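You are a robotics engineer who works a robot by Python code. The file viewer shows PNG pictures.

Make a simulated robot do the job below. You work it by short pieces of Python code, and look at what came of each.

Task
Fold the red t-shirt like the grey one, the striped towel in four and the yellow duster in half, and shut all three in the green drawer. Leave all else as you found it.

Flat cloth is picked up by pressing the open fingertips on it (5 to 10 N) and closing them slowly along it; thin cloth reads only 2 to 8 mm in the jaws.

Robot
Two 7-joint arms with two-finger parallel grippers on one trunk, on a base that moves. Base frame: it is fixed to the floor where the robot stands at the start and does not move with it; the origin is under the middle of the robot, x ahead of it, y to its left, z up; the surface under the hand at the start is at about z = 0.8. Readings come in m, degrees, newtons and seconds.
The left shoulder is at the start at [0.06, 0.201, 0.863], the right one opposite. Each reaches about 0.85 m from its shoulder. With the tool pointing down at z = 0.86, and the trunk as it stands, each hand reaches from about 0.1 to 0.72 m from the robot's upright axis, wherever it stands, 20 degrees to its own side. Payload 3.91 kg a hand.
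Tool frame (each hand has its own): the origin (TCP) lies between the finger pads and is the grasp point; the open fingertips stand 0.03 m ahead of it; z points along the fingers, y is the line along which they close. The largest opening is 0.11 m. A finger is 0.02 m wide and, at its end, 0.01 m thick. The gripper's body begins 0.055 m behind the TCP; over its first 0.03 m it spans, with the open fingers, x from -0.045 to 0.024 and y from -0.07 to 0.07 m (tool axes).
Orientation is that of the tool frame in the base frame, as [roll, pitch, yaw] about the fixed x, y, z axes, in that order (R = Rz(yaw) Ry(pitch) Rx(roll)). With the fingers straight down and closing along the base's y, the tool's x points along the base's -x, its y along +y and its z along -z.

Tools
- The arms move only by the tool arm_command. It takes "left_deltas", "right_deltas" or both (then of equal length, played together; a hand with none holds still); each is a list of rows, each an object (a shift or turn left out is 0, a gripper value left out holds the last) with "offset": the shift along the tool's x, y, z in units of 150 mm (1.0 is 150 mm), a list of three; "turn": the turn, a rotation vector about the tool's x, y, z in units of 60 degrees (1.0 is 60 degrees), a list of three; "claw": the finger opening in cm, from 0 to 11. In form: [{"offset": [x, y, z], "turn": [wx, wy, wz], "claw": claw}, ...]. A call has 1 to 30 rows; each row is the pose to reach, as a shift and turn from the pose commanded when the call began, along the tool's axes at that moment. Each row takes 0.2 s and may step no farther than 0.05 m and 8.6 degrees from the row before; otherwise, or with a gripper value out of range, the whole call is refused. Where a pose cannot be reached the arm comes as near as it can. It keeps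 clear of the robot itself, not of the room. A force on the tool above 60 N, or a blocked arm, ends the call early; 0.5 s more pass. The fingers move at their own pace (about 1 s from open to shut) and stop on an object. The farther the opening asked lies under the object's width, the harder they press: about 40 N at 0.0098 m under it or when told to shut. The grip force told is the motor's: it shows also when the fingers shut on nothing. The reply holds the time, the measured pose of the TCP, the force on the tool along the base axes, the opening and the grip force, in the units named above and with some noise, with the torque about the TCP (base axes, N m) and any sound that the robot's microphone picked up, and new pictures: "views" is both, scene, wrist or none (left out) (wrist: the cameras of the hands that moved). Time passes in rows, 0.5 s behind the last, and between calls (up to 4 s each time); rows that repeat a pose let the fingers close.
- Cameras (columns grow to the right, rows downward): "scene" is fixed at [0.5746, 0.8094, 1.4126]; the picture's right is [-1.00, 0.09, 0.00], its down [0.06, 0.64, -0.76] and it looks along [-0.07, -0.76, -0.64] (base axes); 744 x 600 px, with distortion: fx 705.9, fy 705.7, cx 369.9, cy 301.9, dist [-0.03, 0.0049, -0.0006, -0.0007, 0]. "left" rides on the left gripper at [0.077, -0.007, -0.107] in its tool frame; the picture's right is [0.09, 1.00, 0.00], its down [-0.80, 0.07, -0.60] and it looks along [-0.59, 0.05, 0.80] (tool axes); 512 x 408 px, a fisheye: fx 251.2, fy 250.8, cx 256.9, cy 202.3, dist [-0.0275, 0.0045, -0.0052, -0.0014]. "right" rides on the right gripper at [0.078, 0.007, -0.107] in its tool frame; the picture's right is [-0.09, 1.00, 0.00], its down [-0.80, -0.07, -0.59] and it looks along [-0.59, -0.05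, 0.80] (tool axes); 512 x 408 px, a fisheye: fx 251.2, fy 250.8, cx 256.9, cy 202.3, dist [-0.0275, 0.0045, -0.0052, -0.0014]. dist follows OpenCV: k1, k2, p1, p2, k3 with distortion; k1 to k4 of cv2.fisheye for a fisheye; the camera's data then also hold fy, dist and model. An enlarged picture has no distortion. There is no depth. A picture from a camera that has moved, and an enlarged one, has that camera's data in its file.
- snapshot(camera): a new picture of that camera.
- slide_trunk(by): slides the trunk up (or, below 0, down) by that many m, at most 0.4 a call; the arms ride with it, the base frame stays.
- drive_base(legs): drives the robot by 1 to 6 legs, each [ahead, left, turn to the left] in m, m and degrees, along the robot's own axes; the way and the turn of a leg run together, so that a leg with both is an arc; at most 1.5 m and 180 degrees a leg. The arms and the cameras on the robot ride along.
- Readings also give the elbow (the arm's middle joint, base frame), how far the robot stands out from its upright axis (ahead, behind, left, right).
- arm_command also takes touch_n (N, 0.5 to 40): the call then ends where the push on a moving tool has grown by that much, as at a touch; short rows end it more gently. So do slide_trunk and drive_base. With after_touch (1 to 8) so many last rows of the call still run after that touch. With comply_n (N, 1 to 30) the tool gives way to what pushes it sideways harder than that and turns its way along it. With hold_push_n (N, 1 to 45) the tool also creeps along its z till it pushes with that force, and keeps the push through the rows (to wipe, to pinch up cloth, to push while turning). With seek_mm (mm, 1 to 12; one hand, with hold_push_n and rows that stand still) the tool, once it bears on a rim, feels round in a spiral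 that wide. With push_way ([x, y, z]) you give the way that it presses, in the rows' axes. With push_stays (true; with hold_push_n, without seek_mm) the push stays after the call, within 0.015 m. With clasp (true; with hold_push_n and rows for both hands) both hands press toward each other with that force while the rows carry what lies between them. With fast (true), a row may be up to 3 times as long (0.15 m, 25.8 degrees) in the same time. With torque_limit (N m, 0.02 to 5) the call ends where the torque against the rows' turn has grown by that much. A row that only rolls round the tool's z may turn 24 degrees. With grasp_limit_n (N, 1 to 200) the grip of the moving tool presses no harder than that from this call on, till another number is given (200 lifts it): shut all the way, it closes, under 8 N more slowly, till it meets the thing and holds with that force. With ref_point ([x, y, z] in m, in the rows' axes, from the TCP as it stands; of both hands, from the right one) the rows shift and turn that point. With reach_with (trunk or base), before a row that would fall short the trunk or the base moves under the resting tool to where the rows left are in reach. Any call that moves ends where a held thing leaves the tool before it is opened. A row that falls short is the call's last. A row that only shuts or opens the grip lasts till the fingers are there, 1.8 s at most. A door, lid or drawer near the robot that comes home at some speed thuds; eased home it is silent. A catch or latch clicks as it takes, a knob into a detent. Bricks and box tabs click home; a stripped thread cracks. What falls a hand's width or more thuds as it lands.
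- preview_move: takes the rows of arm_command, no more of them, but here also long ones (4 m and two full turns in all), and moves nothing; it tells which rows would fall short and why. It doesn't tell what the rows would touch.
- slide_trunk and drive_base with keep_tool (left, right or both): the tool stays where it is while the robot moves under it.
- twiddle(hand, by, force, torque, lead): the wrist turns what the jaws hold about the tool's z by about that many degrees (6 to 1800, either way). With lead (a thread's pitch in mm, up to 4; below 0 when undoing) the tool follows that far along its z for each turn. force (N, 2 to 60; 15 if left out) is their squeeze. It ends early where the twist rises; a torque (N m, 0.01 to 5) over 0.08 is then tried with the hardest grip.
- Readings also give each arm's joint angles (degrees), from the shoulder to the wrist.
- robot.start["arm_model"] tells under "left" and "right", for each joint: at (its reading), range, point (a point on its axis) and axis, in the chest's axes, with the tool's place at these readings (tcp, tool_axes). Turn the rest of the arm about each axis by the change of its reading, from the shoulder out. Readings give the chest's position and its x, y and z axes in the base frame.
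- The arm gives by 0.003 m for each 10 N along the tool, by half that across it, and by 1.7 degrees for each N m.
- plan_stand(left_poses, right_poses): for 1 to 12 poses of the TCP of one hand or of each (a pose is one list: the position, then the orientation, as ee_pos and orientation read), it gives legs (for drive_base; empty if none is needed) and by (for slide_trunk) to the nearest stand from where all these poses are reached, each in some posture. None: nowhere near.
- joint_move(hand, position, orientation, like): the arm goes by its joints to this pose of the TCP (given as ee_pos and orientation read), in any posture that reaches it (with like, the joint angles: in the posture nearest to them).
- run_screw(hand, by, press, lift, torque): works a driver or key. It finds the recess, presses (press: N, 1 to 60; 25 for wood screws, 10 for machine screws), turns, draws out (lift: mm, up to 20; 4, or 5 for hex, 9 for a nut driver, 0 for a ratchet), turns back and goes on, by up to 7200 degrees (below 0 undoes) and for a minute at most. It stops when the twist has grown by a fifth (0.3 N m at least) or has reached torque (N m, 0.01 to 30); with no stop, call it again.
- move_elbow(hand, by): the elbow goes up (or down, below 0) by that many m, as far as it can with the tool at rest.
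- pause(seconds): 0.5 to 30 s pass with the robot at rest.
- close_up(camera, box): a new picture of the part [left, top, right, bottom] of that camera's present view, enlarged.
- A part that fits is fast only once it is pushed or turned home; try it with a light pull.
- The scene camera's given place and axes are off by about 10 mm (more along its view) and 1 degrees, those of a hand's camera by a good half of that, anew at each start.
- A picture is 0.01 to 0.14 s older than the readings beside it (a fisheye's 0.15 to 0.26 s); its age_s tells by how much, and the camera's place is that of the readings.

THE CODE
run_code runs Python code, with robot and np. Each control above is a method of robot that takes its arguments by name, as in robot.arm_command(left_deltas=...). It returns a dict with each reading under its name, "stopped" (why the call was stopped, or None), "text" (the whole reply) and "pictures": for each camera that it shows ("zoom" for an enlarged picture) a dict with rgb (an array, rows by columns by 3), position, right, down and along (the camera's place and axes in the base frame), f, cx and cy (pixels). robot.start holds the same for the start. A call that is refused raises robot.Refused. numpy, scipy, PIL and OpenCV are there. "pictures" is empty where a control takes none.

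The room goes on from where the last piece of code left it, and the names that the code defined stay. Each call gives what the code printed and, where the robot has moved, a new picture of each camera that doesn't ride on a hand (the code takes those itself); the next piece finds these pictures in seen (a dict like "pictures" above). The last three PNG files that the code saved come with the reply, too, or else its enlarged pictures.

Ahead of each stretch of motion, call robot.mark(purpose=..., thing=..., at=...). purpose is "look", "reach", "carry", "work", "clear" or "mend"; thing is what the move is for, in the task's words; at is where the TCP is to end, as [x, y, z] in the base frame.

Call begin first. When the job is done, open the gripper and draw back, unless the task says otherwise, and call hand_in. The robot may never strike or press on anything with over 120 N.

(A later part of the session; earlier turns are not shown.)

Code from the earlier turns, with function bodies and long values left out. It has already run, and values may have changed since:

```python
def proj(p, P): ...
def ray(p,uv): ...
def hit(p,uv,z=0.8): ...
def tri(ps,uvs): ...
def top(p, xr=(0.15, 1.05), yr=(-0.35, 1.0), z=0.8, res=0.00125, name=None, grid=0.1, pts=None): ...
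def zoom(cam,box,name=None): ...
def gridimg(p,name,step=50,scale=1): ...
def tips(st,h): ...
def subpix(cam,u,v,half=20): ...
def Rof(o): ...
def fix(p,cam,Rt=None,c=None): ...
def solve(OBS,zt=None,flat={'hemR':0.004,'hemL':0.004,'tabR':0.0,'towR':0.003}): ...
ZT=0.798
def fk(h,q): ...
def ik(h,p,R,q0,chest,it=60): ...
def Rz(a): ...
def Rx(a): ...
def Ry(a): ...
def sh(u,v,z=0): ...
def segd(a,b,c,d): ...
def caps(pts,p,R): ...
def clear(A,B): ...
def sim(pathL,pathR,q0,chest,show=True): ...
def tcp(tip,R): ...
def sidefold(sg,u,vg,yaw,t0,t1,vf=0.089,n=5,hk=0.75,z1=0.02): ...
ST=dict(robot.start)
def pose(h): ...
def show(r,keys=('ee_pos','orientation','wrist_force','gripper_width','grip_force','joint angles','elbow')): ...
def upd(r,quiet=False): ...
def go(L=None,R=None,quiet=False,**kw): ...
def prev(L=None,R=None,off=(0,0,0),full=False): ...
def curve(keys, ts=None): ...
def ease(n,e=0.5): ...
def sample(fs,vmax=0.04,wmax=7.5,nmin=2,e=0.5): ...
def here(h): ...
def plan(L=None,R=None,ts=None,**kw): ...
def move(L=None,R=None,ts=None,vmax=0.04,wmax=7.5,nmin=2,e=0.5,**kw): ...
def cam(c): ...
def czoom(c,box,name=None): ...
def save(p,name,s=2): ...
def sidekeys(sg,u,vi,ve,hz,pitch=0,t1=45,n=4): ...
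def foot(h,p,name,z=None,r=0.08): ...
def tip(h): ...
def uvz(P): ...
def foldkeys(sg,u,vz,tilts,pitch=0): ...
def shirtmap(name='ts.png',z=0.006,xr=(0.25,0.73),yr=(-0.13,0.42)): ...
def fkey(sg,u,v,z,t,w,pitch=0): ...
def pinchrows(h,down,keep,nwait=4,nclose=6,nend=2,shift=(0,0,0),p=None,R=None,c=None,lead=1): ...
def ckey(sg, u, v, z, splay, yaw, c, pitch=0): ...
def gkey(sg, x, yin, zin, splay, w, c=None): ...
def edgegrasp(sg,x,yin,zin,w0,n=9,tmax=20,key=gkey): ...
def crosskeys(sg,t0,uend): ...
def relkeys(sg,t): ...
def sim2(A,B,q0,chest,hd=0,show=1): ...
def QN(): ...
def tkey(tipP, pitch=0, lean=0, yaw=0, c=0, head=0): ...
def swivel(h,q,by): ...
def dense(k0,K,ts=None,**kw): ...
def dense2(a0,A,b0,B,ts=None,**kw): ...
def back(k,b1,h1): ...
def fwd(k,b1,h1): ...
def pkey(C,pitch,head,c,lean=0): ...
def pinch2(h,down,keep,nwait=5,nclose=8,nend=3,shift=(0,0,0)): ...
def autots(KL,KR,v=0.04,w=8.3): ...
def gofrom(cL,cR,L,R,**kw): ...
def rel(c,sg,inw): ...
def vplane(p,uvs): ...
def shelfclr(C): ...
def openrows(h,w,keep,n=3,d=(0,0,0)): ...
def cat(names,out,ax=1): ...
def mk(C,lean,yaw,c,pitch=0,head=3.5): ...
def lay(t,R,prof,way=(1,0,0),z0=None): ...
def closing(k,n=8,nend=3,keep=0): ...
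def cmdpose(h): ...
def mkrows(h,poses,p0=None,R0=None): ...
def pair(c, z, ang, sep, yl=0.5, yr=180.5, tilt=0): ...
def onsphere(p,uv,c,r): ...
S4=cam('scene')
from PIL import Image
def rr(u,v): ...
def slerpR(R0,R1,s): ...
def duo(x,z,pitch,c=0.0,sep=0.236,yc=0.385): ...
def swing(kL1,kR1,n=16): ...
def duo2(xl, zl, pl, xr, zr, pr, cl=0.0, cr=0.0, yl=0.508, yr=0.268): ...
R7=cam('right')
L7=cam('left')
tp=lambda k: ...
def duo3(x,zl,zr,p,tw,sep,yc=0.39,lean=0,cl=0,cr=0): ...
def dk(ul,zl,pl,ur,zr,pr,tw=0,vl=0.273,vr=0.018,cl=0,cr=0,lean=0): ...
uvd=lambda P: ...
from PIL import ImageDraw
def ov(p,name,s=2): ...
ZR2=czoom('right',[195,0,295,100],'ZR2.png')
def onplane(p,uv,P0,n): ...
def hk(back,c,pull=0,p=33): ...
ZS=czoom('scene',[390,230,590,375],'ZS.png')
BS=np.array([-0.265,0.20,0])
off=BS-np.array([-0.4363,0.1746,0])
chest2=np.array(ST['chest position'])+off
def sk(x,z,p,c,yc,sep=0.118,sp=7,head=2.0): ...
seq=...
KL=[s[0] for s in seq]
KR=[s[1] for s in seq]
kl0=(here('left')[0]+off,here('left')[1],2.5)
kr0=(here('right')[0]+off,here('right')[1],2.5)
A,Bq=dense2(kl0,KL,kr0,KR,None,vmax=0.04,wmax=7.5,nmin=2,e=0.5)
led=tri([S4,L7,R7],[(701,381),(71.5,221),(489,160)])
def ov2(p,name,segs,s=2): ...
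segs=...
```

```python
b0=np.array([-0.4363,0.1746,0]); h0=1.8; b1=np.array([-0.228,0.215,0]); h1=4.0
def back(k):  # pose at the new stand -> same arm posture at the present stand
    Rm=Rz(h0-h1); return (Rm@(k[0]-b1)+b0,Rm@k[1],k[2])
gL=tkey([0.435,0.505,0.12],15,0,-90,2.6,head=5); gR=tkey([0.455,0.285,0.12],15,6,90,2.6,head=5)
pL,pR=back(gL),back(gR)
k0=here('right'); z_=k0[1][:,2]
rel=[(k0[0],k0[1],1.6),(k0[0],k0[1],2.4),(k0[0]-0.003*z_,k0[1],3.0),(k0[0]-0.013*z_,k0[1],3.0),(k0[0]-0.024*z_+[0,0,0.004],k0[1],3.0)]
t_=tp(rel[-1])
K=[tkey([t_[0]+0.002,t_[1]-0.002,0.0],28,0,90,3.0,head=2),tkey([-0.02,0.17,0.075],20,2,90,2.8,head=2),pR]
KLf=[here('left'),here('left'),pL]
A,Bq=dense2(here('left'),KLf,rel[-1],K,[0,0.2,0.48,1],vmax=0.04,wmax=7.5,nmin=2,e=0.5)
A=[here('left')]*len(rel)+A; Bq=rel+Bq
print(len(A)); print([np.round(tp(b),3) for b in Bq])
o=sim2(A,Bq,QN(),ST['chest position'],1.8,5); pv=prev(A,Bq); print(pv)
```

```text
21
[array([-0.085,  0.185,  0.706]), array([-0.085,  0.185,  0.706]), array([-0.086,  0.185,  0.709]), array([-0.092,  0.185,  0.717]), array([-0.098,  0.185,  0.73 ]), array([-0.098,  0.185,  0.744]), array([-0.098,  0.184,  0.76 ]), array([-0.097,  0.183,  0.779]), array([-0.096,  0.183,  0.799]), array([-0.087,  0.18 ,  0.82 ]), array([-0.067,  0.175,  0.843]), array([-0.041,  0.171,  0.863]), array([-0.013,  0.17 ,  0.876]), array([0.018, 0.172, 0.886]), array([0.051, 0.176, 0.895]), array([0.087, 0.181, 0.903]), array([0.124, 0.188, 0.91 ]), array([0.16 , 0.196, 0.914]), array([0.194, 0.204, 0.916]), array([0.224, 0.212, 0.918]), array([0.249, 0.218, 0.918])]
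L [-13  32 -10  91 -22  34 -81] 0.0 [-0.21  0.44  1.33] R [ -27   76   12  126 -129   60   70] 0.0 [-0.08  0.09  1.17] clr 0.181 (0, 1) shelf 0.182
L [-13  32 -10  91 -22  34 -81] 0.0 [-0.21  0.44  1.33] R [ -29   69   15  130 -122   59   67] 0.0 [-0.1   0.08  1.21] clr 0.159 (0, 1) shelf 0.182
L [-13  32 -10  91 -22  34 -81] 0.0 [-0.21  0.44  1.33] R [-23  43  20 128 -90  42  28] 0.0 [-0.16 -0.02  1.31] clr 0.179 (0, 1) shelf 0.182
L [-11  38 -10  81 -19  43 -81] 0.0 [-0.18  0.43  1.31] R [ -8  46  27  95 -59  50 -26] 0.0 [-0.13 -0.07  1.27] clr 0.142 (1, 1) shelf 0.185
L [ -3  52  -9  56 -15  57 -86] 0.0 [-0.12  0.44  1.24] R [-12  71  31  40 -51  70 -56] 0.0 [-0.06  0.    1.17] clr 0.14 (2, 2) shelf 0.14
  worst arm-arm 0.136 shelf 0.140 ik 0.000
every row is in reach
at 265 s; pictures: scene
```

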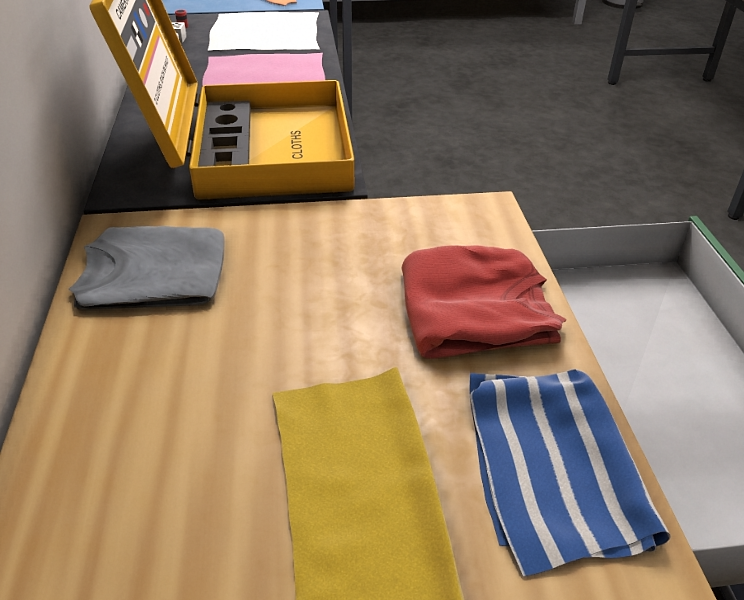

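```python
robot.mark(purpose='clear',thing='green drawer',at=list(map(float,Bq[-1][0])))
r=go(A,Bq)
if not r['stopped']:
    d=Rz(-(h0+h1)/2)@(b1-b0)
    robot.mark(purpose='reach',thing='yellow duster',at=list(map(float,gR[0])))
    r=upd(robot.drive_base(legs=[[float(d[0]),float(d[1]),h1-h0]]))
    R9=cam('right'); L9=cam('left'); S9=cam('scene')
    save(R9,'R9.png'); save(L9,'L9.png')
```

```text
t 271.1 stopped None base [-0.4363, 0.1746, 1.8] chest [-0.4362, 0.1722, 1.0429]
  left [0.23, 0.4381, 0.9471] [165.1, -0.1, 92.8] [-0.1, 0.3, 0.9] 0.025 0.0 [-3.7, 52.0, -8.3, 56.4, -15.6, 56.8, -85.6] [-0.123, 0.44, 1.244]
  right [0.2421, 0.2171, 0.9455] [-165.3, 5.8, -85.6] [0.6, 0.2, -0.2] 0.0267 0.1 [-11.6, 70.9, 31.4, 40.0, -51.1, 70.0, -56.0] [-0.06, 0.006, 1.169]
  >> left joints allow a turn about the tool's z of: [100.0, -290.0] | right joints allow a turn about the tool's z of: [240.0, -120.0]
t 273.2 stopped None base [-0.2308, 0.2129, 4.2] chest [-0.2279, 0.2128, 1.0428]
  left [0.4282, 0.5023, 0.9472] [165.1, -0.1, 94.9] [0.4, 0.1, 0.8] 0.025 0.0 [-3.7, 52.0, -8.3, 56.4, -15.6, 56.9, -85.5] [0.075, 0.491, 1.245]
  right [0.4485, 0.2824, 0.9454] [-165.3, 5.8, -83.5] [1.1, 0.2, -0.6] 0.0267 0.0 [-11.6, 70.9, 31.4, 40.0, -51.1, 70.0, -56.1] [0.153, 0.06, 1.169]
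at 273 s; pictures: scene, R9.png, L9.png
```

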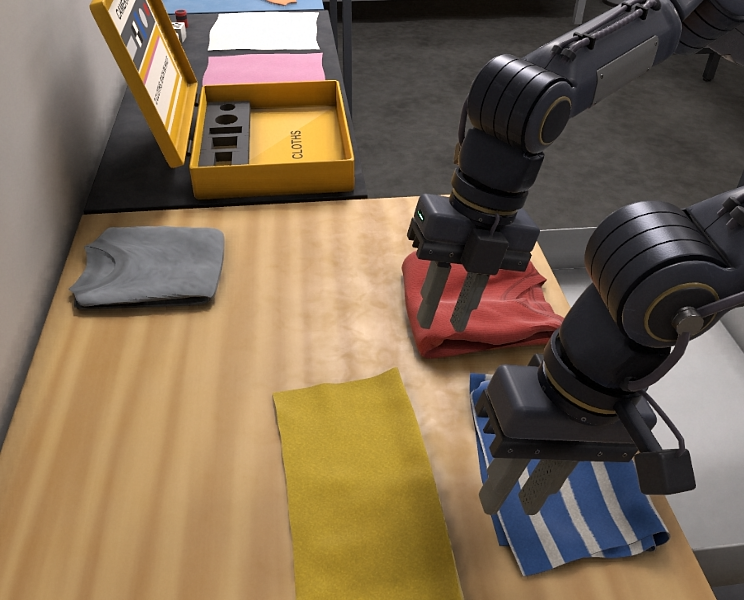

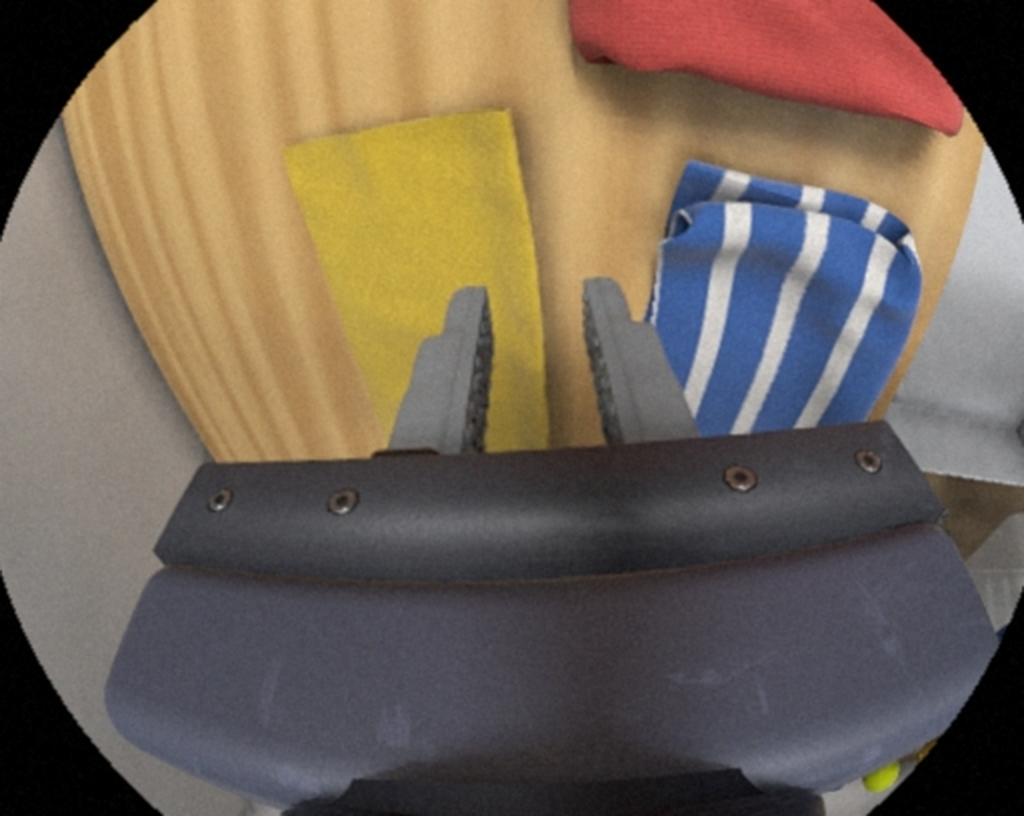

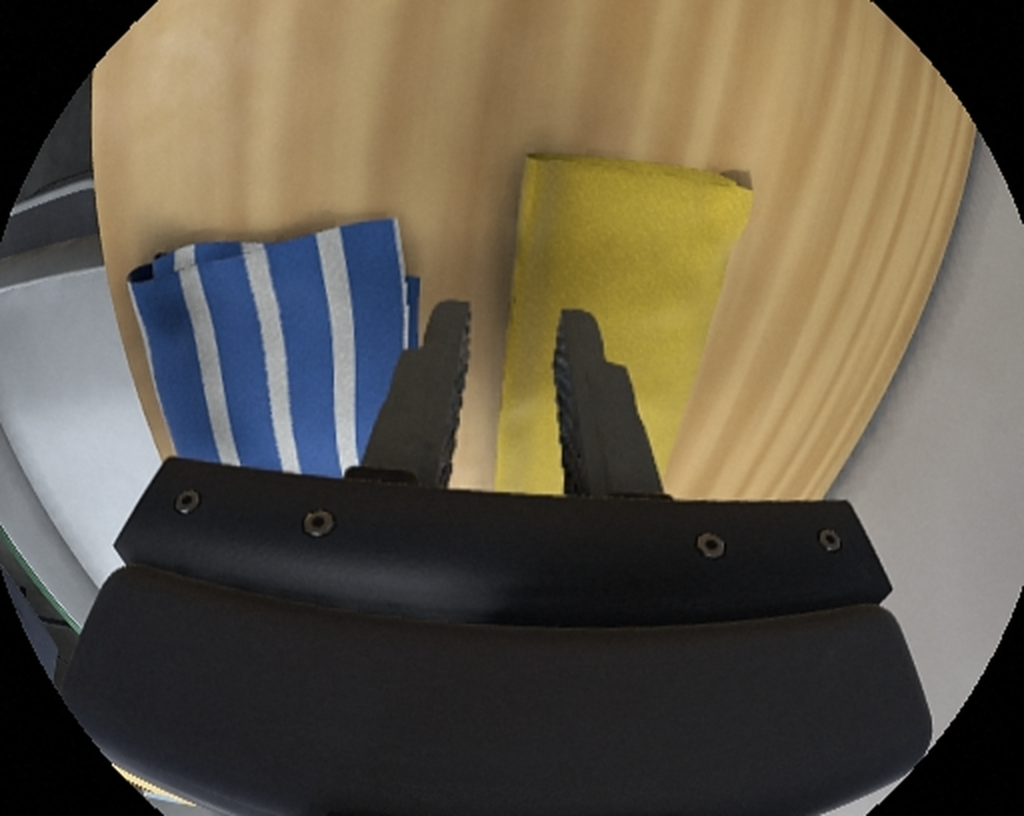

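```python
ZL=czoom('left',[230,60,390,220],'ZL.png'); ZR=czoom('right',[130,35,290,195],'ZR.png'); cat(['ZL.png','ZR.png'],'c.png')
for nm,p,uvs in [('L',L9,[(263.5,78),(255,150),(248,245)]),('R',R9,[(255,55),(266,120),(273,200)]),('S',S9,[(397,368),(441,505),(460,598)])]:
    print(nm,[np.round(hit(p,uv,0.803)[0],4) for uv in uvs])
for nm,p,uvs in [('L',L9,[(64,139),(75,180),(88,228)]),('R',R9,[(460,135),(452,170),(436,208)])]:
    print('towel',nm,[np.round(hit(p,uv,0.81)[0],4) for uv in uvs])
ZL2=czoom('left',[50,90,220,240],'ZL2.png'); ZR2=czoom('right',[310,60,480,220],'ZR2.png'); cat(['ZL2.png','ZR2.png'],'c2.png')
```

```text
L [array([0.466 , 0.5418, 0.803 ]), array([0.4707, 0.4621, 0.803 ]), array([0.4844, 0.3148, 0.803 ])]
R [array([0.4948, 0.248 , 0.803 ]), array([0.484 , 0.3181, 0.803 ]), array([0.4734, 0.4314, 0.803 ])]
S [array([0.4904, 0.2356, 0.803 ]), array([0.4675, 0.4247, 0.803 ]), array([0.4654, 0.5203, 0.803 ])]
towel L [array([0.2624, 0.4809, 0.81  ]), array([0.2665, 0.4313, 0.81  ]), array([0.2658, 0.3606, 0.81  ])]
towel R [array([0.276 , 0.2862, 0.81  ]), array([0.2667, 0.3302, 0.81  ]), array([0.2608, 0.3893, 0.81  ])]
at 273 s; pictures: c.png, c2.png
```

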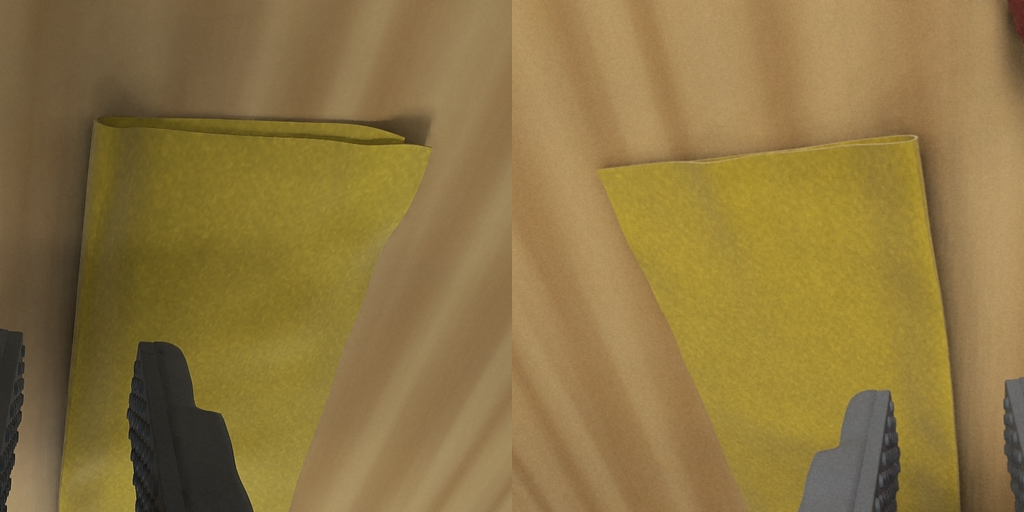

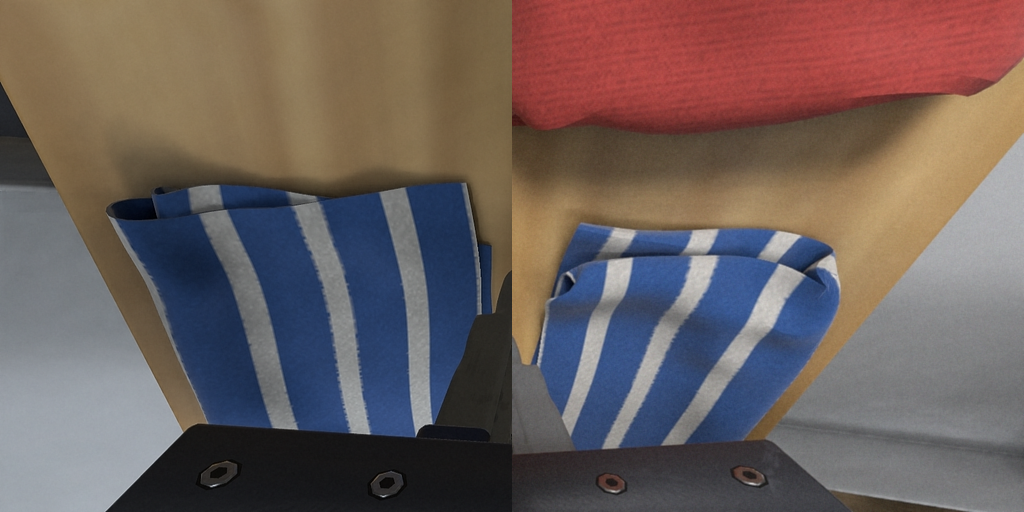

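```python
def ek(h,xf,y,w,p,lean,zn,head=5.5,gap=0.004):
    # near fingertip's inner edge 'gap' before the fold, zn above the table
    k=tkey([0,0,0],p,lean,-90 if h=='left' else 90,w*100,head=head); R=k[1]
    u=R[:,1]*(1 if h=='left' else -1)
    T=np.array([xf-gap,y,0.799+zn])+u*w/2
    return (tcp(T,R),R,w*100)
for p,ln in [(8,0),(8,3),(9,3),(10,2),(10,3),(11,3)]:
    k=ek('right',0.490,0.28,0.028,p,ln,0.001)
    print(p,ln,prev(None,[k])[:150])
print(prev([ek('left',0.468,0.505,0.028,8,0,0.001)],None))
```

```text
8 0 right hand would fall short: row 1 (row 1: joint 4 at its end (1 is at the shoulder); short by 0.042 m and 3.0 degrees; no clear posture reaches the l
8 3 right hand would fall short: row 1 (row 1: joint 4 at its end (1 is at the shoulder); short by 0.038 m and 2.0 degrees; no clear posture reaches the l
9 3 right hand would fall short: row 1 (row 1: joint 4 at its end (1 is at the shoulder); short by 0.031 m and 2.0 degrees; no clear posture reaches the l
10 2 right hand would fall short: row 1 (row 1: joint 4 at its end (1 is at the shoulder); short by 0.028 m and 2.0 degrees; no clear posture reaches the l
10 3 right hand would fall short: row 1 (row 1: joint 4 at its end (1 is at the shoulder); short by 0.026 m and 1.0 degrees; no clear posture reaches the l
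11 3 right hand would fall short: row 1 (row 1: joint 4 at its end (1 is at the shoulder); short by 0.019 m and 1.0 degrees; no clear posture reaches the l
every row is in reach
at 273 s; pictures: scene
```

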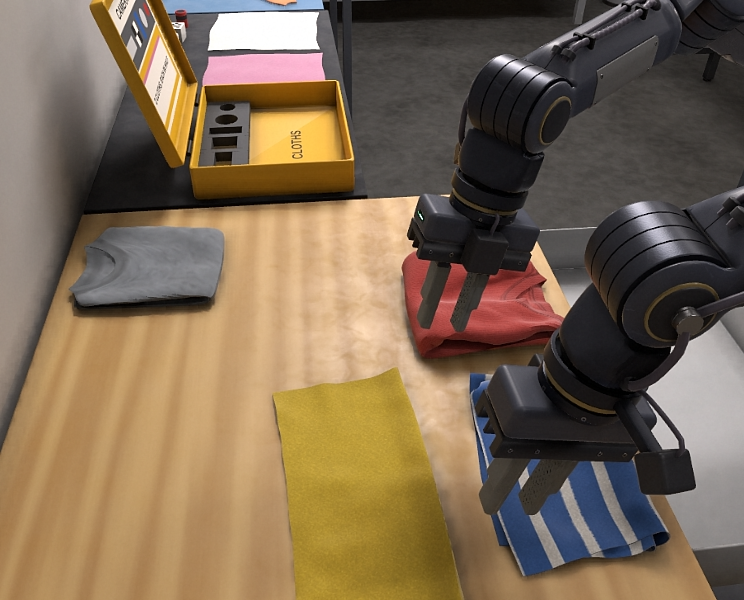

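```python
kR=ek('right',0.489,0.288,0.028,8,1,0.001); kL=ek('left',0.468,0.502,0.028,8,0,0.001)
ch=np.array(ST['chest position'])
for dx,dy,hh in [(0.02,0.0,10),(0.025,0.015,10),(0.03,0.02,9),(0.03,0.025,10),(0.02,0.025,12)]:
    print(dx,dy,hh); sim2([kL]*3,[kR]*3,QN(),ch+[dx,dy,0],hh,3)
```

```text
0.02 0.0 10
L [ -4  80  -6  25 -15  69 -88] 0.0 [0.14 0.48 1.11] R [ -7  85  28  24 -51  73 -62] 0.0 [0.21 0.11 1.08] clr 0.115 (1, 1) shelf 0.141
L [ -4  80  -6  25 -15  69 -88] 0.0 [0.14 0.48 1.11] R [ -7  85  28  24 -51  73 -62] 0.0 [0.21 0.11 1.08] clr 0.115 (1, 1) shelf 0.141
  worst arm-arm 0.115 shelf 0.141 ik 0.000
0.025 0.015 10
L [ -5  78  -6  30 -15  66 -86] 0.0 [0.15 0.49 1.12] R [ -5  82  28  32 -52  71 -60] 0.0 [0.22 0.11 1.1 ] clr 0.115 (1, 1) shelf 0.131
L [ -5  78  -6  30 -15  66 -86] 0.0 [0.15 0.49 1.12] R [ -5  82  28  32 -52  71 -60] 0.0 [0.22 0.11 1.1 ] clr 0.115 (1, 1) shelf 0.131
  worst arm-arm 0.115 shelf 0.131 ik 0.000
0.03 0.02 9
L [ -5  75  -7  36 -15  63 -85] 0.0 [0.15 0.49 1.14] R [ -5  81  28  33 -52  70 -59] 0.0 [0.22 0.1  1.1 ] clr 0.115 (1, 1) shelf 0.125
L [ -5  75  -7  36 -15  63 -85] 0.0 [0.15 0.49 1.14] R [ -5  81  28  33 -52  70 -59] 0.0 [0.22 0.1  1.1 ] clr 0.115 (1, 1) shelf 0.125
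  worst arm-arm 0.115 shelf 0.125 ik 0.000
0.03 0.025 10
L [ -6  76  -6  34 -15  64 -85] 0.0 [0.15 0.5  1.13] R [ -3  79  27  37 -52  69 -58] 0.0 [0.22 0.1  1.11] clr 0.115 (1, 1) shelf 0.124
L [ -6  76  -6  34 -15  64 -85] 0.0 [0.15 0.5  1.13] R [ -3  79  27  37 -52  69 -58] 0.0 [0.22 0.1  1.11] clr 0.115 (1, 1) shelf 0.124
  worst arm-arm 0.115 shelf 0.124 ik 0.000
0.02 0.025 12
L [ -7  83  -6  21 -15  71 -87] 0.0 [0.14 0.49 1.1 ] R [ -1  79  27  36 -52  69 -59] 0.0 [0.22 0.11 1.11] clr 0.115 (1, 1) shelf 0.131
L [ -7  83  -6  21 -15  71 -87] 0.0 [0.14 0.49 1.1 ] R [ -1  79  27  36 -52  69 -59] 0.0 [0.22 0.11 1.11] clr 0.115 (1, 1) shelf 0.131
  worst arm-arm 0.115 shelf 0.131 ik 0.000
at 273 s; pictures: none, as the robot has not moved
```

```python
robot.mark(purpose='reach',thing='yellow duster',at=list(map(float,kR[0])))
r=upd(robot.drive_base(legs=[[0.021,0.003,5.6]],keep_tool='both'))
KL=[ek('left',0.468,0.502,0.028,10,0,0.035),ek('left',0.468,0.502,0.028,8,0,0.005)]
KR=[ek('right',0.489,0.288,0.028,10,2,0.035),ek('right',0.489,0.288,0.028,8,1,0.005)]
A,Bq=plan(KL,KR,[0,0.6,1],vmax=0.03,wmax=7,nmin=2,e=0.6)
pv=prev(A,Bq); print(len(A),pv)
if 'every row' in pv and not r['stopped']:
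    r=go(A,Bq)
    ZL=czoom('left',[190,80,330,220],'ZL.png'); ZR=czoom('right',[200,60,340,200],'ZR.png'); cat(['ZL.png','ZR.png'],'c.png')
    print(tips(ST,'left'),tips(ST,'right'))
```

```text
t 274.7 stopped None base [-0.2091, 0.2215, 9.7] chest [-0.2077, 0.2183, 1.0429]
  left [0.4277, 0.5017, 0.948] [165.2, -0.1, 95.1] [0.3, 0.1, 0.8] 0.025 0.1 [-9.3, 54.0, -7.0, 56.7, -16.9, 57.1, -83.7] [0.076, 0.498, 1.245]
  right [0.4487, 0.2819, 0.9455] [-165.3, 5.7, -83.5] [0.7, 0.1, 0.0] 0.0267 0.1 [-3.5, 60.7, 29.5, 57.3, -50.5, 63.9, -49.1] [0.179, 0.04, 1.205]
7 every row is in reach
t 276.7 stopped None base [-0.2092, 0.2214, 9.7] chest [-0.2072, 0.2186, 1.0429]
  left [0.474, 0.5031, 0.8357] [172.1, -0.1, 95.4] [0.2, 0.1, 0.8] 0.0279 0.1 [-4.1, 78.4, -5.6, 26.9, -15.5, 68.2, -87.4] [0.14, 0.483, 1.115]
  right [0.4949, 0.2883, 0.8355] [-171.9, 1.0, -84.2] [0.6, -0.1, 0.1] 0.0267 0.0 [-7.3, 83.5, 26.2, 26.4, -49.6, 72.5, -61.6] [0.206, 0.112, 1.094]
  >> left joints allow a turn about the tool's z of: [90.0, -270.0] | right joints allow a turn about the tool's z of: [240.0, -110.0]
[[0.46528464 0.49228705 0.80404996]
 [0.46340248 0.51219826 0.80408487]
 [0.45542328 0.49135728 0.80267552]
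 [0.45354111 0.51126849 0.80271042]
 [0.49279784 0.49488109 0.80788466]
 [0.49091567 0.5147923  0.80791956]
 [0.5026592  0.49581085 0.8092591 ]
 [0.50077703 0.51572206 0.80929401]] [[0.51119508 0.30049314 0.80785908]
 [0.5132159  0.28059855 0.80751003]
 [0.52104712 0.30146915 0.80926788]
 [0.52306794 0.28157457 0.80891883]
 [0.48489013 0.29788717 0.80409759]
 [0.48691095 0.27799259 0.80374854]
 [0.47503809 0.29691116 0.8026888 ]
 [0.47705891 0.27701657 0.80233975]]
at 277 s; pictures: scene, c.png
```

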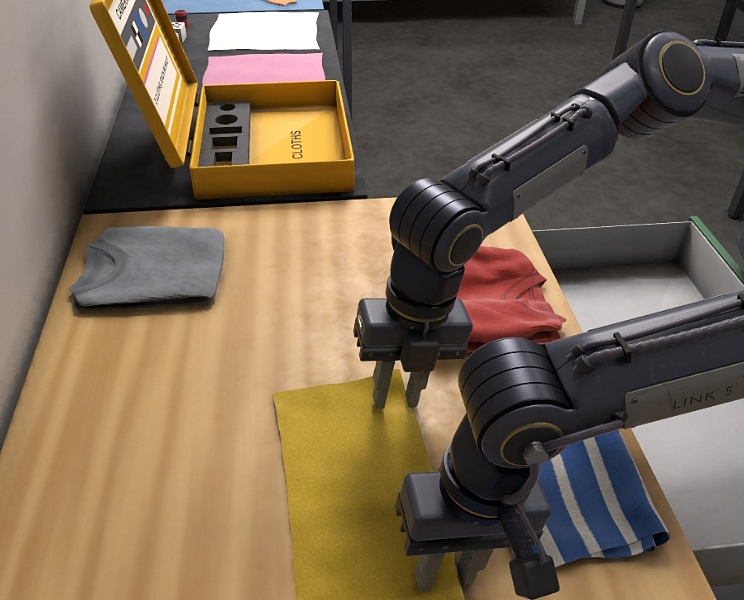

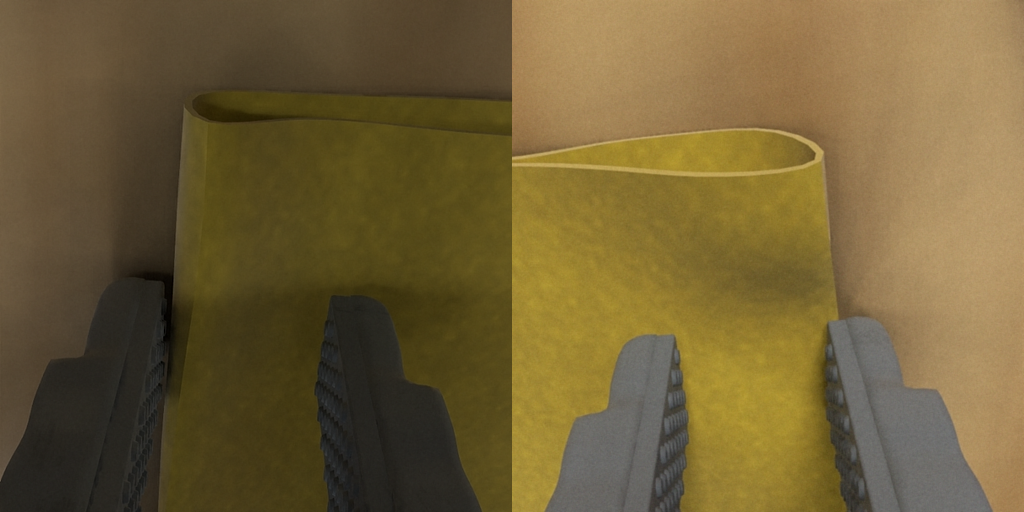

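```python
A=pinch2('left',0.004,0.6,nwait=5,shift=(-0.001,0,0)); Bq=pinch2('right',0.004,-0.6,nwait=5,shift=(-0.0045,0,0))
# first row: sideways only
A[0]=(A[0][0]+[0,0,0.0024],)+A[0][1:]; Bq[0]=(Bq[0][0]+[0,0,0.0024],)+Bq[0][1:]
robot.mark(purpose='reach',thing='yellow duster',at=list(map(float,Bq[-1][0])))
r=go(A,Bq,hold_push_n=7,grasp_limit_n=35)
ZL=czoom('left',[190,80,330,220],'ZL.png'); ZR=czoom('right',[200,60,340,200],'ZR.png'); cat(['ZL.png','ZR.png'],'c.png')
print(tip('left'),tip('right'))
```

```text
t 285.4 stopped None base [-0.2092, 0.2214, 9.7] chest [-0.2085, 0.2184, 1.0429]
  left [0.4809, 0.5038, 0.8313] [172.0, 0.0, 95.6] [-2.0, 0.0, 6.5] 0.0021 40.1 [-3.6, 82.1, -5.3, 20.0, -15.3, 71.2, -88.3] [0.144, 0.479, 1.094]
  right [0.4978, 0.2892, 0.8313] [-171.8, 0.9, -84.6] [-0.9, 0.1, 6.7] 0.0 25.6 [-7.8, 85.3, 25.9, 23.1, -49.2, 73.1, -62.6] [0.206, 0.119, 1.085]
  >> left joints allow a turn about the tool's z of: [80.0, -260.0] | right joints allow a turn about the tool's z of: [240.0, -110.0]
[0.48505527 0.50420743 0.80159196] [0.50201599 0.29006701 0.80161038]
at 285 s; pictures: scene, c.png
```

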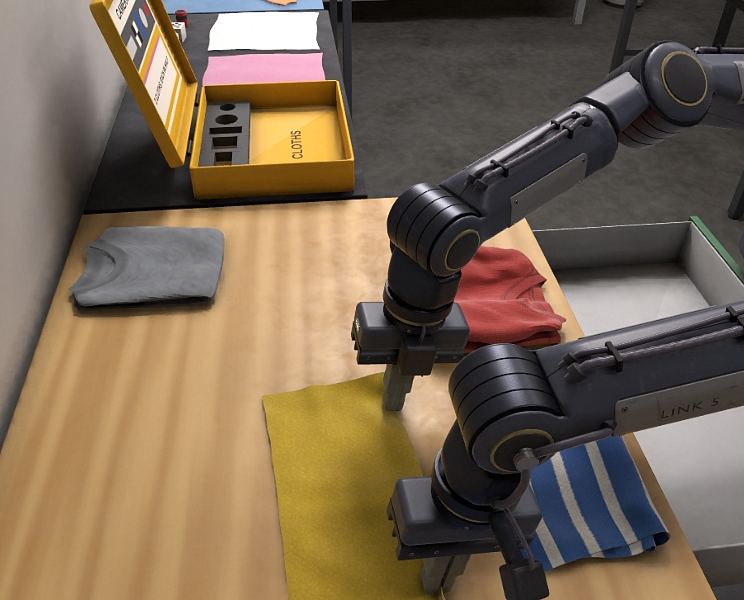

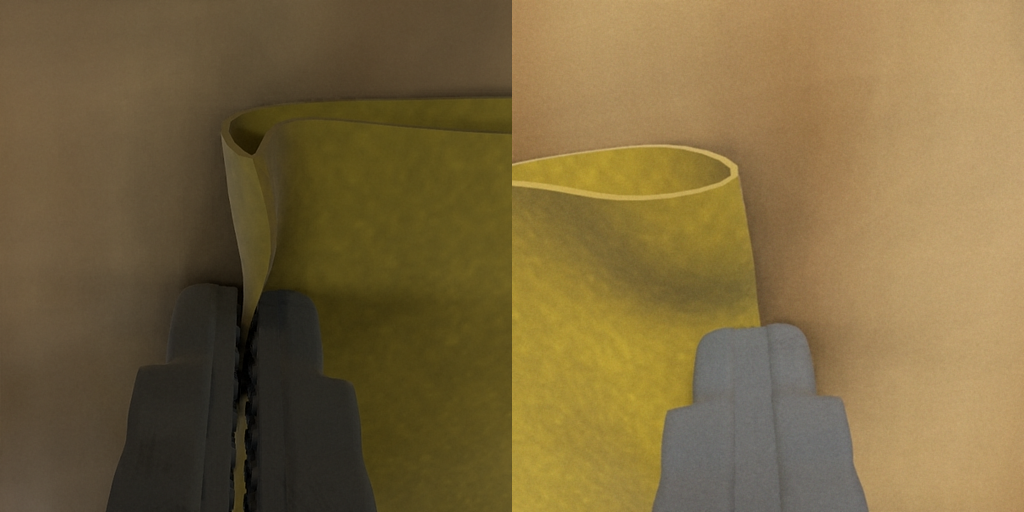

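```python
kl=here('left'); kr=here('right')
A=[(kl[0]+[0,0,0.002],kl[1],0.0)]*4
Bq=[(kr[0]+[0.001,0,0.006],kr[1],0.0),(kr[0]+[0.003,0,0.013],kr[1],1.2),(kr[0]+[0.004,0,0.016],kr[1],2.4),(kr[0]+[0.004,0,0.016],kr[1],2.8)]
robot.mark(purpose='mend',thing='yellow duster',at=[0.512,0.29,0.832])
r=go(A,Bq)
r=upd(robot.drive_base(legs=[[0.018,0.010,2.5]],keep_tool='both'))
ZL=czoom('left',[190,80,330,220],'ZL.png'); ZR=czoom('right',[200,60,340,200],'ZR.png'); cat(['ZL.png','ZR.png'],'c.png')
print(tip('left'),tip('right'))
```

```text
t 287.3 stopped None base [-0.2092, 0.2214, 9.7] chest [-0.2073, 0.2186, 1.0429]
  left [0.4796, 0.5038, 0.8324] [171.9, 0.0, 95.6] [0.3, -0.2, 1.0] 0.0021 40.2 [-3.7, 80.7, -5.4, 22.6, -15.4, 69.9, -87.9] [0.143, 0.481, 1.102]
  right [0.5023, 0.2894, 0.8449] [-172.0, 0.8, -84.6] [0.3, 0.0, -0.7] 0.0279 0.1 [-8.9, 85.6, 26.0, 19.5, -48.7, 75.8, -64.3] [0.204, 0.125, 1.085]
  >> left joints allow a turn about the tool's z of: [80.0, -260.0] | right joints allow a turn about the tool's z of: [240.0, -100.0]
t 288.5 stopped None base [-0.1977, 0.2306, 11.8] chest [-0.1921, 0.2319, 1.0429]
  left [0.479, 0.5029, 0.8323] [171.9, -0.1, 95.6] [0.2, 0.1, 1.0] 0.0021 39.7 [-7.5, 78.8, -5.4, 29.2, -15.9, 66.6, -85.5] [0.146, 0.492, 1.12]
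  right [0.5011, 0.2885, 0.845] [-171.9, 0.8, -84.3] [0.0, 0.3, -0.3] 0.0279 0.0 [-2.2, 75.4, 24.5, 40.0, -49.1, 68.2, -57.2] [0.229, 0.099, 1.127]
[0.4832018  0.50336408 0.80259934] [0.50526495 0.28933246 0.81530219]
at 289 s; pictures: scene, c.png
```

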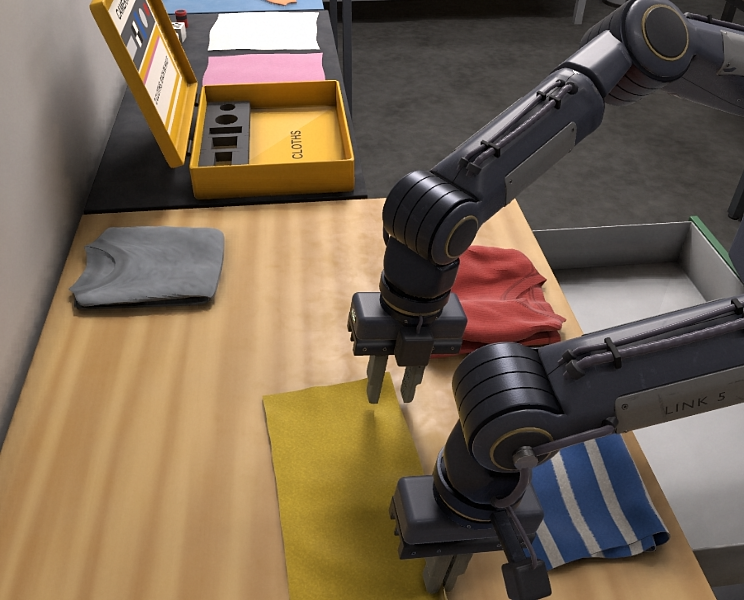

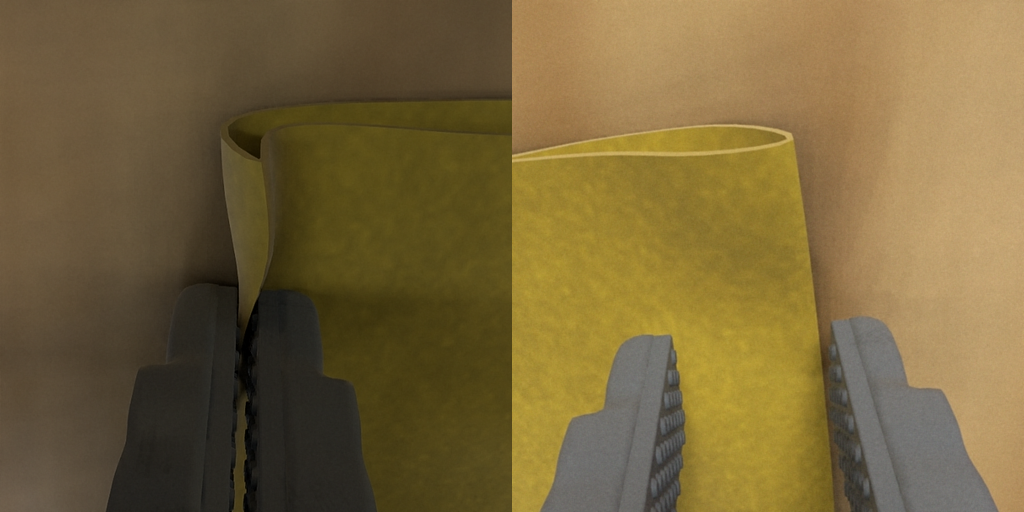

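```python
E=[hit(ZR,uv,0.804)[0] for uv in [(281,137),(306,320),(322,500)]]; print(np.round(E,4))
xf=np.interp(0.289,[e[1] for e in E],[e[0] for e in E]); print(xf)
k1=ek('right',xf,0.289,0.029,5,1,0.011,gap=0.003); k2=ek('right',xf,0.289,0.029,3,1,0.005,gap=0.003)
kend=(k2[0]+[0.009,0,-0.004],k2[1],0)
pv=prev(None,[k1,k2,kend]); print(pv)
if 'every row' in pv:
    robot.mark(purpose='mend',thing='yellow duster',at=list(map(float,kend[0])))
    r=go(None,[k1,k2,k2])
    ZR=czoom('right',[200,60,340,200],'ZR.png')
```

```text
[[0.5021 0.2504 0.804 ]
 [0.4953 0.2827 0.804 ]
 [0.4881 0.3258 0.804 ]]
0.49424756380510443
every row is in reach
t 289.4 stopped None base [-0.1978, 0.2305, 11.8] chest [-0.1921, 0.232, 1.0429]
  left [0.479, 0.5031, 0.8318] [172.0, 0.0, 95.6] [0.2, 0.0, 1.1] 0.0021 39.9 [-7.5, 78.9, -5.4, 29.1, -15.9, 66.6, -85.6] [0.146, 0.492, 1.119]
  right [0.5047, 0.2903, 0.835] [-177.0, 1.0, -84.3] [0.6, -0.2, -0.3] 0.0279 0.0 [-3.8, 81.8, 25.7, 26.9, -46.6, 76.8, -63.4] [0.231, 0.121, 1.096]
  >> right joints allow a turn about the tool's z of: [240.0, -110.0]
at 289 s; pictures: scene, ZR.png
```

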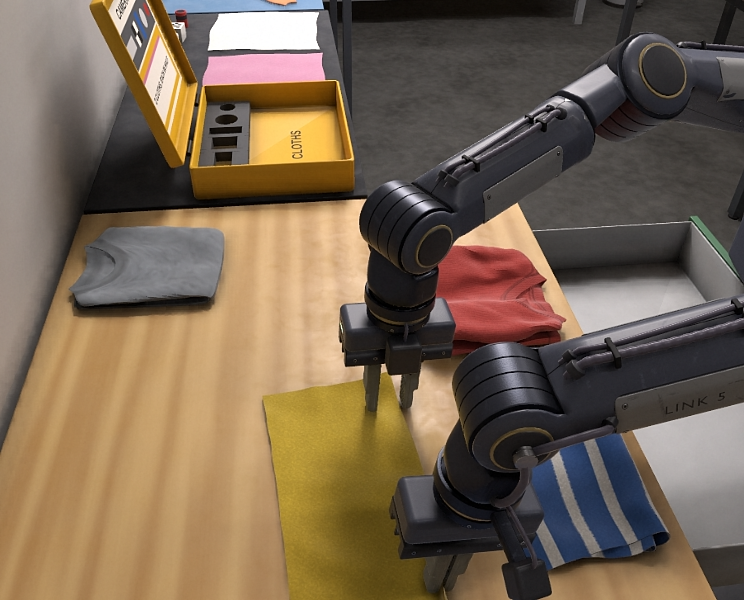

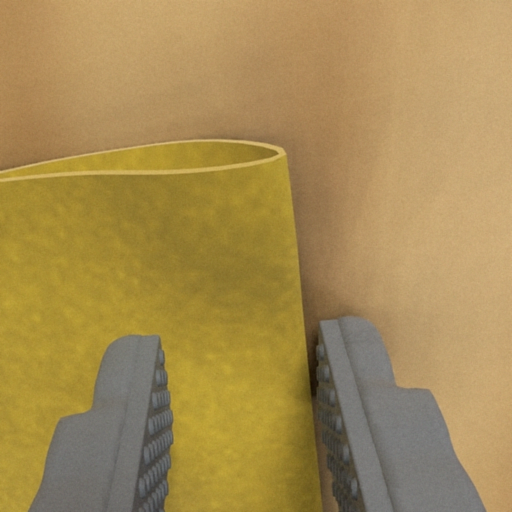

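```python
Bq=pinch2('right',0.0035,-0.6,nwait=3)
r=go(None,Bq,hold_push_n=7,grasp_limit_n=35)
ZL=czoom('left',[190,80,330,220],'ZL.png'); ZR=czoom('right',[200,60,340,200],'ZR.png'); cat(['ZL.png','ZR.png'],'c.png')
print(tip('left'),tip('right'))
```

```text
t 293.2 stopped None base [-0.1977, 0.2305, 11.8] chest [-0.1925, 0.2319, 1.0429]
  left [0.4788, 0.503, 0.8319] [172.0, 0.0, 95.6] [0.0, -0.5, 1.3] 0.0021 39.9 [-7.5, 79.0, -5.4, 29.0, -15.9, 66.7, -85.6] [0.146, 0.492, 1.118]
  right [0.5128, 0.2914, 0.8349] [-176.7, 1.1, -84.6] [1.9, -0.1, 7.5] 0.0021 39.7 [-4.9, 84.5, 25.6, 20.8, -46.2, 78.7, -65.6] [0.23, 0.133, 1.084]
  >> right joints allow a turn about the tool's z of: [240.0, -100.0]
[0.48295527 0.50340743 0.80219196] [0.51446515 0.29213493 0.80495526]
at 293 s; pictures: scene, c.png
```

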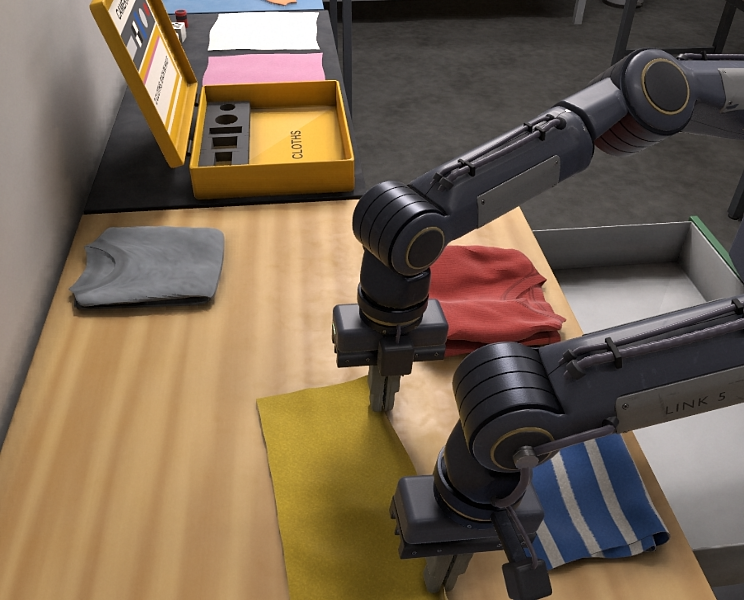

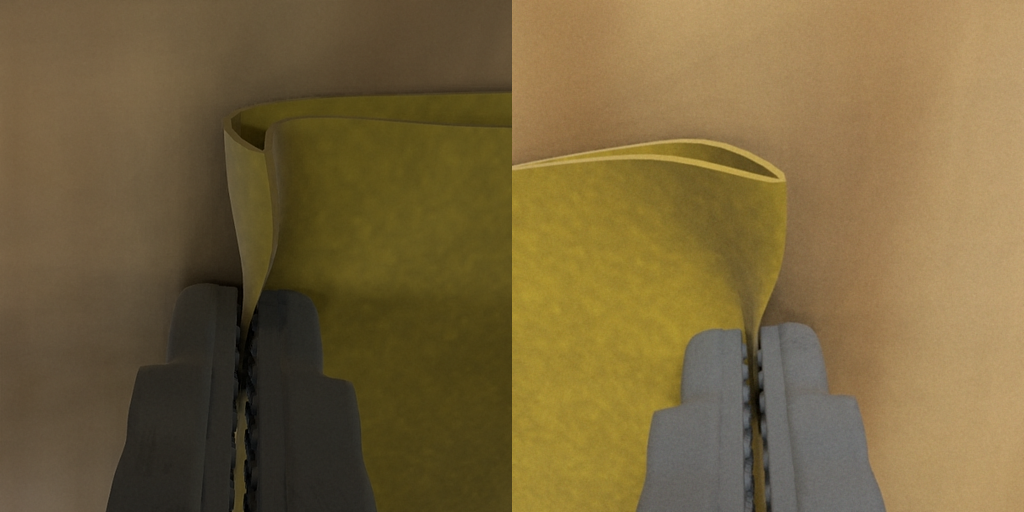

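```python
sep=np.linalg.norm(tip('left')-tip('right')); print(sep, np.degrees(np.arctan2(-(tip('left')-tip('right'))[0],(tip('left')-tip('right'))[1])))
ZF=0.683-ZT
def pk(x,z,p,yc,head,sep,tw=0,c=0,sp=0):
    e=np.array([-np.sin(np.radians(head)),np.cos(np.radians(head)),0]); C=np.array([x,yc,z])
    return tkey(C+e*sep/2,p,-sp,-90-tw,c,head=head),tkey(C-e*sep/2,p,sp,90+tw,c,head=head)
seq=[pk(0.497,0.06,12,0.398,8,sep),pk(0.485,0.135,15,0.395,7,sep),pk(0.44,0.19,15,0.385,6,sep),pk(0.31,0.197,15,0.34,4,sep,8),pk(0.222,0.165,15,0.312,2,sep,12),pk(0.208,0.06,18,0.305,2,sep,15)]
seq2=[pk(0.208,ZF+0.14,18,0.305,2,sep,15),pk(0.17,ZF+0.12,15,0.305,2,sep,12),pk(0.125,ZF+0.08,10,0.305,2,sep,6),pk(0.09,ZF+0.035,5,0.305,2,sep),pk(0.075,ZF+0.01,5,0.305,2,sep)]
KL=[s[0] for s in seq+seq2]; KR=[s[1] for s in seq+seq2]
for dz_ in (0,0.09):
    print(dz_,prev(KL,KR,off=(0,0,dz_)))
    A,Bq=plan(KL,KR,autots(KL,KR),vmax=0.04,wmax=7.5,nmin=2,e=0.5)
    o=sim2(A,Bq,QN(),np.array(ST['chest position'])+[0,0,dz_],11.8,6)
print([ (j['range']) for j in robot.start['arm_model']['left']['joints']] if 'joints' in robot.start['arm_model']['left'] else robot.start['arm_model']['left'].keys())
```

```text
0.21362718665053876 8.482755477983954
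0 every row is in reach
L [ -8  76  -6  32 -16  65 -85] 0.0 [0.15 0.49 1.13] R [ -5  81  25  27 -47  75 -63] 0.0 [0.23 0.12 1.1 ] clr 0.114 (1, 1) shelf 0.127
L [-13  57  -6  47 -17  65 -82] 0.0 [0.09 0.5  1.24] R [ -6  59  25  51 -49  71 -53] 0.0 [0.19 0.07 1.22] clr 0.11 (1, 1) shelf 0.122
L [-24  28  -7  93 -23  52 -77] 0.0 [-0.04  0.51  1.35] R [ -2  29  29  98 -46  62 -41] 0.0 [ 0.08 -0.02  1.32] clr 0.11 (1, 1) shelf 0.11
L [-33  33 -17 123 -43  18 -58] 0.0 [-0.02  0.47  1.34] R [ -6  31  19 129 -76  38  -8] 0.0 [0.09 0.   1.32] clr 0.11 (1, 1) shelf 0.146
L [-40  56 -30 133 -40  -7 -42] 0.0 [0.06 0.38 1.28] R [  -8   55   14  137 -107   36   43] 0.0 [0.18 0.07 1.24] clr 0.108 (1, 1) shelf 0.166
L [-41  69 -31 134 -35 -18 -41] 0.0 [0.09 0.34 1.23] R [  -5   67   14  136 -120   41   57] 0.0 [0.21 0.09 1.18] clr 0.104 (1, 1) shelf 0.166
  worst arm-arm 0.104 shelf 0.105 ik 0.000
0.09 every row is in reach
L [ -5  86  -6  28 -16  59 -85] 0.0 [0.16 0.49 1.17] R [ -3  90  24  23 -48  69 -65] 0.0 [0.23 0.13 1.14] clr 0.114 (1, 1) shelf 0.128
L [-11  62  -7  53 -17  53 -80] 0.0 [0.11 0.5  1.3 ] R [ -4  64  22  57 -52  60 -49] 0.0 [0.21 0.08 1.28] clr 0.11 (1, 1) shelf 0.12
L [-22  36 -10  99 -25  37 -75] 0.0 [-0.    0.5   1.42] R [ -3  36  22 104 -55  49 -33] 0.0 [0.12 0.   1.39] clr 0.11 (1, 1) shelf 0.121
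L [-40  54 -31 123 -39  -4 -56] 0.0 [0.05 0.39 1.38] R [ -11   48    6  129 -106   32   21] 0.0 [0.15 0.06 1.36] clr 0.11 (1, 1) shelf 0.169
L [-37  77 -30 126 -28 -20 -49] 0.0 [0.11 0.34 1.27] R [  -1   74   11  129 -128   43   54] 0.0 [0.23 0.09 1.22] clr 0.103 (1, 1) shelf 0.166
L [-35  87 -29 124 -23 -26 -48] 0.0 [0.13 0.32 1.22] R [   2   85   10  126 -135   47   61] 0.0 [0.24 0.09 1.16] clr 0.1 (1, 1) shelf 0.166
  worst arm-arm 0.100 shelf 0.117 ik 0.000
dict_keys(['at', 'range', 'point', 'axis', 'slides', 'tcp', 'tool_axes'])
at 293 s; pictures: scene
```

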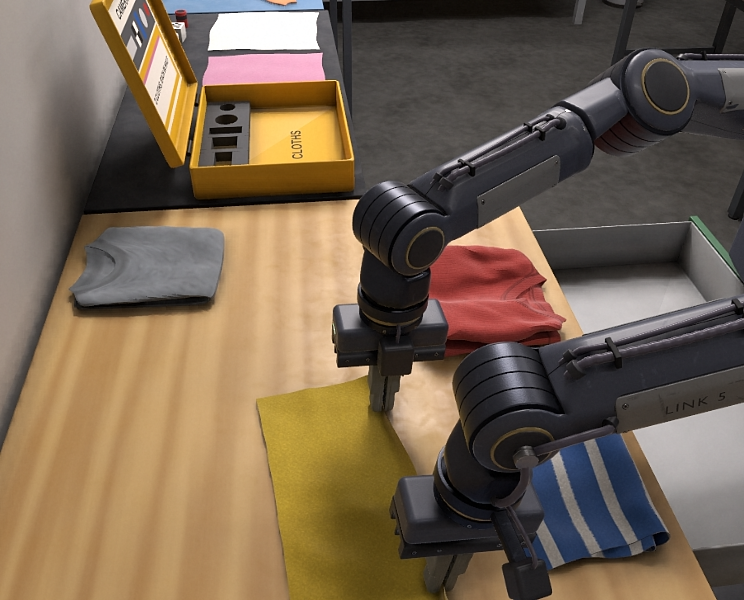

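```python
seq=[pk(0.497,0.06,12,0.398,8,sep),pk(0.485,0.135,15,0.395,7,sep),pk(0.44,0.19,15,0.385,6,sep),pk(0.31,0.197,15,0.34,4,sep,6),pk(0.218,0.170,15,0.310,2,sep-0.002,12),pk(0.203,0.10,17,0.303,2,sep-0.003,15),pk(0.205,0.052,18,0.302,2,sep-0.003,16)]
KL=[s[0] for s in seq]; KR=[s[1] for s in seq]
A,Bq=plan(KL,KR,autots(KL,KR),vmax=0.032,wmax=7.5,nmin=2,e=0.6)
print(len(A),prev(A[:30],Bq[:30]))
robot.mark(purpose='carry',thing='yellow duster',at=list(map(float,KL[-1][0])))
r=move(KL,KR,autots(KL,KR),vmax=0.032,e=0.6)
R9=cam('right'); L9=cam('left'); S9=cam('scene')
ZL=czoom('left',[150,30,370,250],'ZL.png'); ZR=czoom('right',[160,10,380,230],'ZR.png'); cat(['ZL.png','ZR.png'],'c.png')
```

```text
26 every row is in reach
t 299.6 stopped None base [-0.1977, 0.2305, 11.8] chest [-0.1936, 0.2314, 1.0427]
  left [0.1929, 0.4068, 0.8787] [162.9, -4.7, 76.9] [0.0, -1.1, 0.5] 0.0021 40.4 [-33.9, 34.8, -16.9, 122.9, -44.2, 17.0, -56.5] [-0.021, 0.469, 1.341]
  right [0.1983, 0.1944, 0.8785] [-163.2, -4.6, -72.4] [1.1, 0.9, 0.0] 0.0021 40.3 [-5.2, 31.4, 18.4, 130.5, -77.9, 37.4, -7.5] [0.095, 0.002, 1.319]
  >> left joints allow a turn about the tool's z of: [140.0, -330.0] | right joints allow a turn about the tool's z of: [310.0, -160.0]
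at 300 s; pictures: scene, c.png
```

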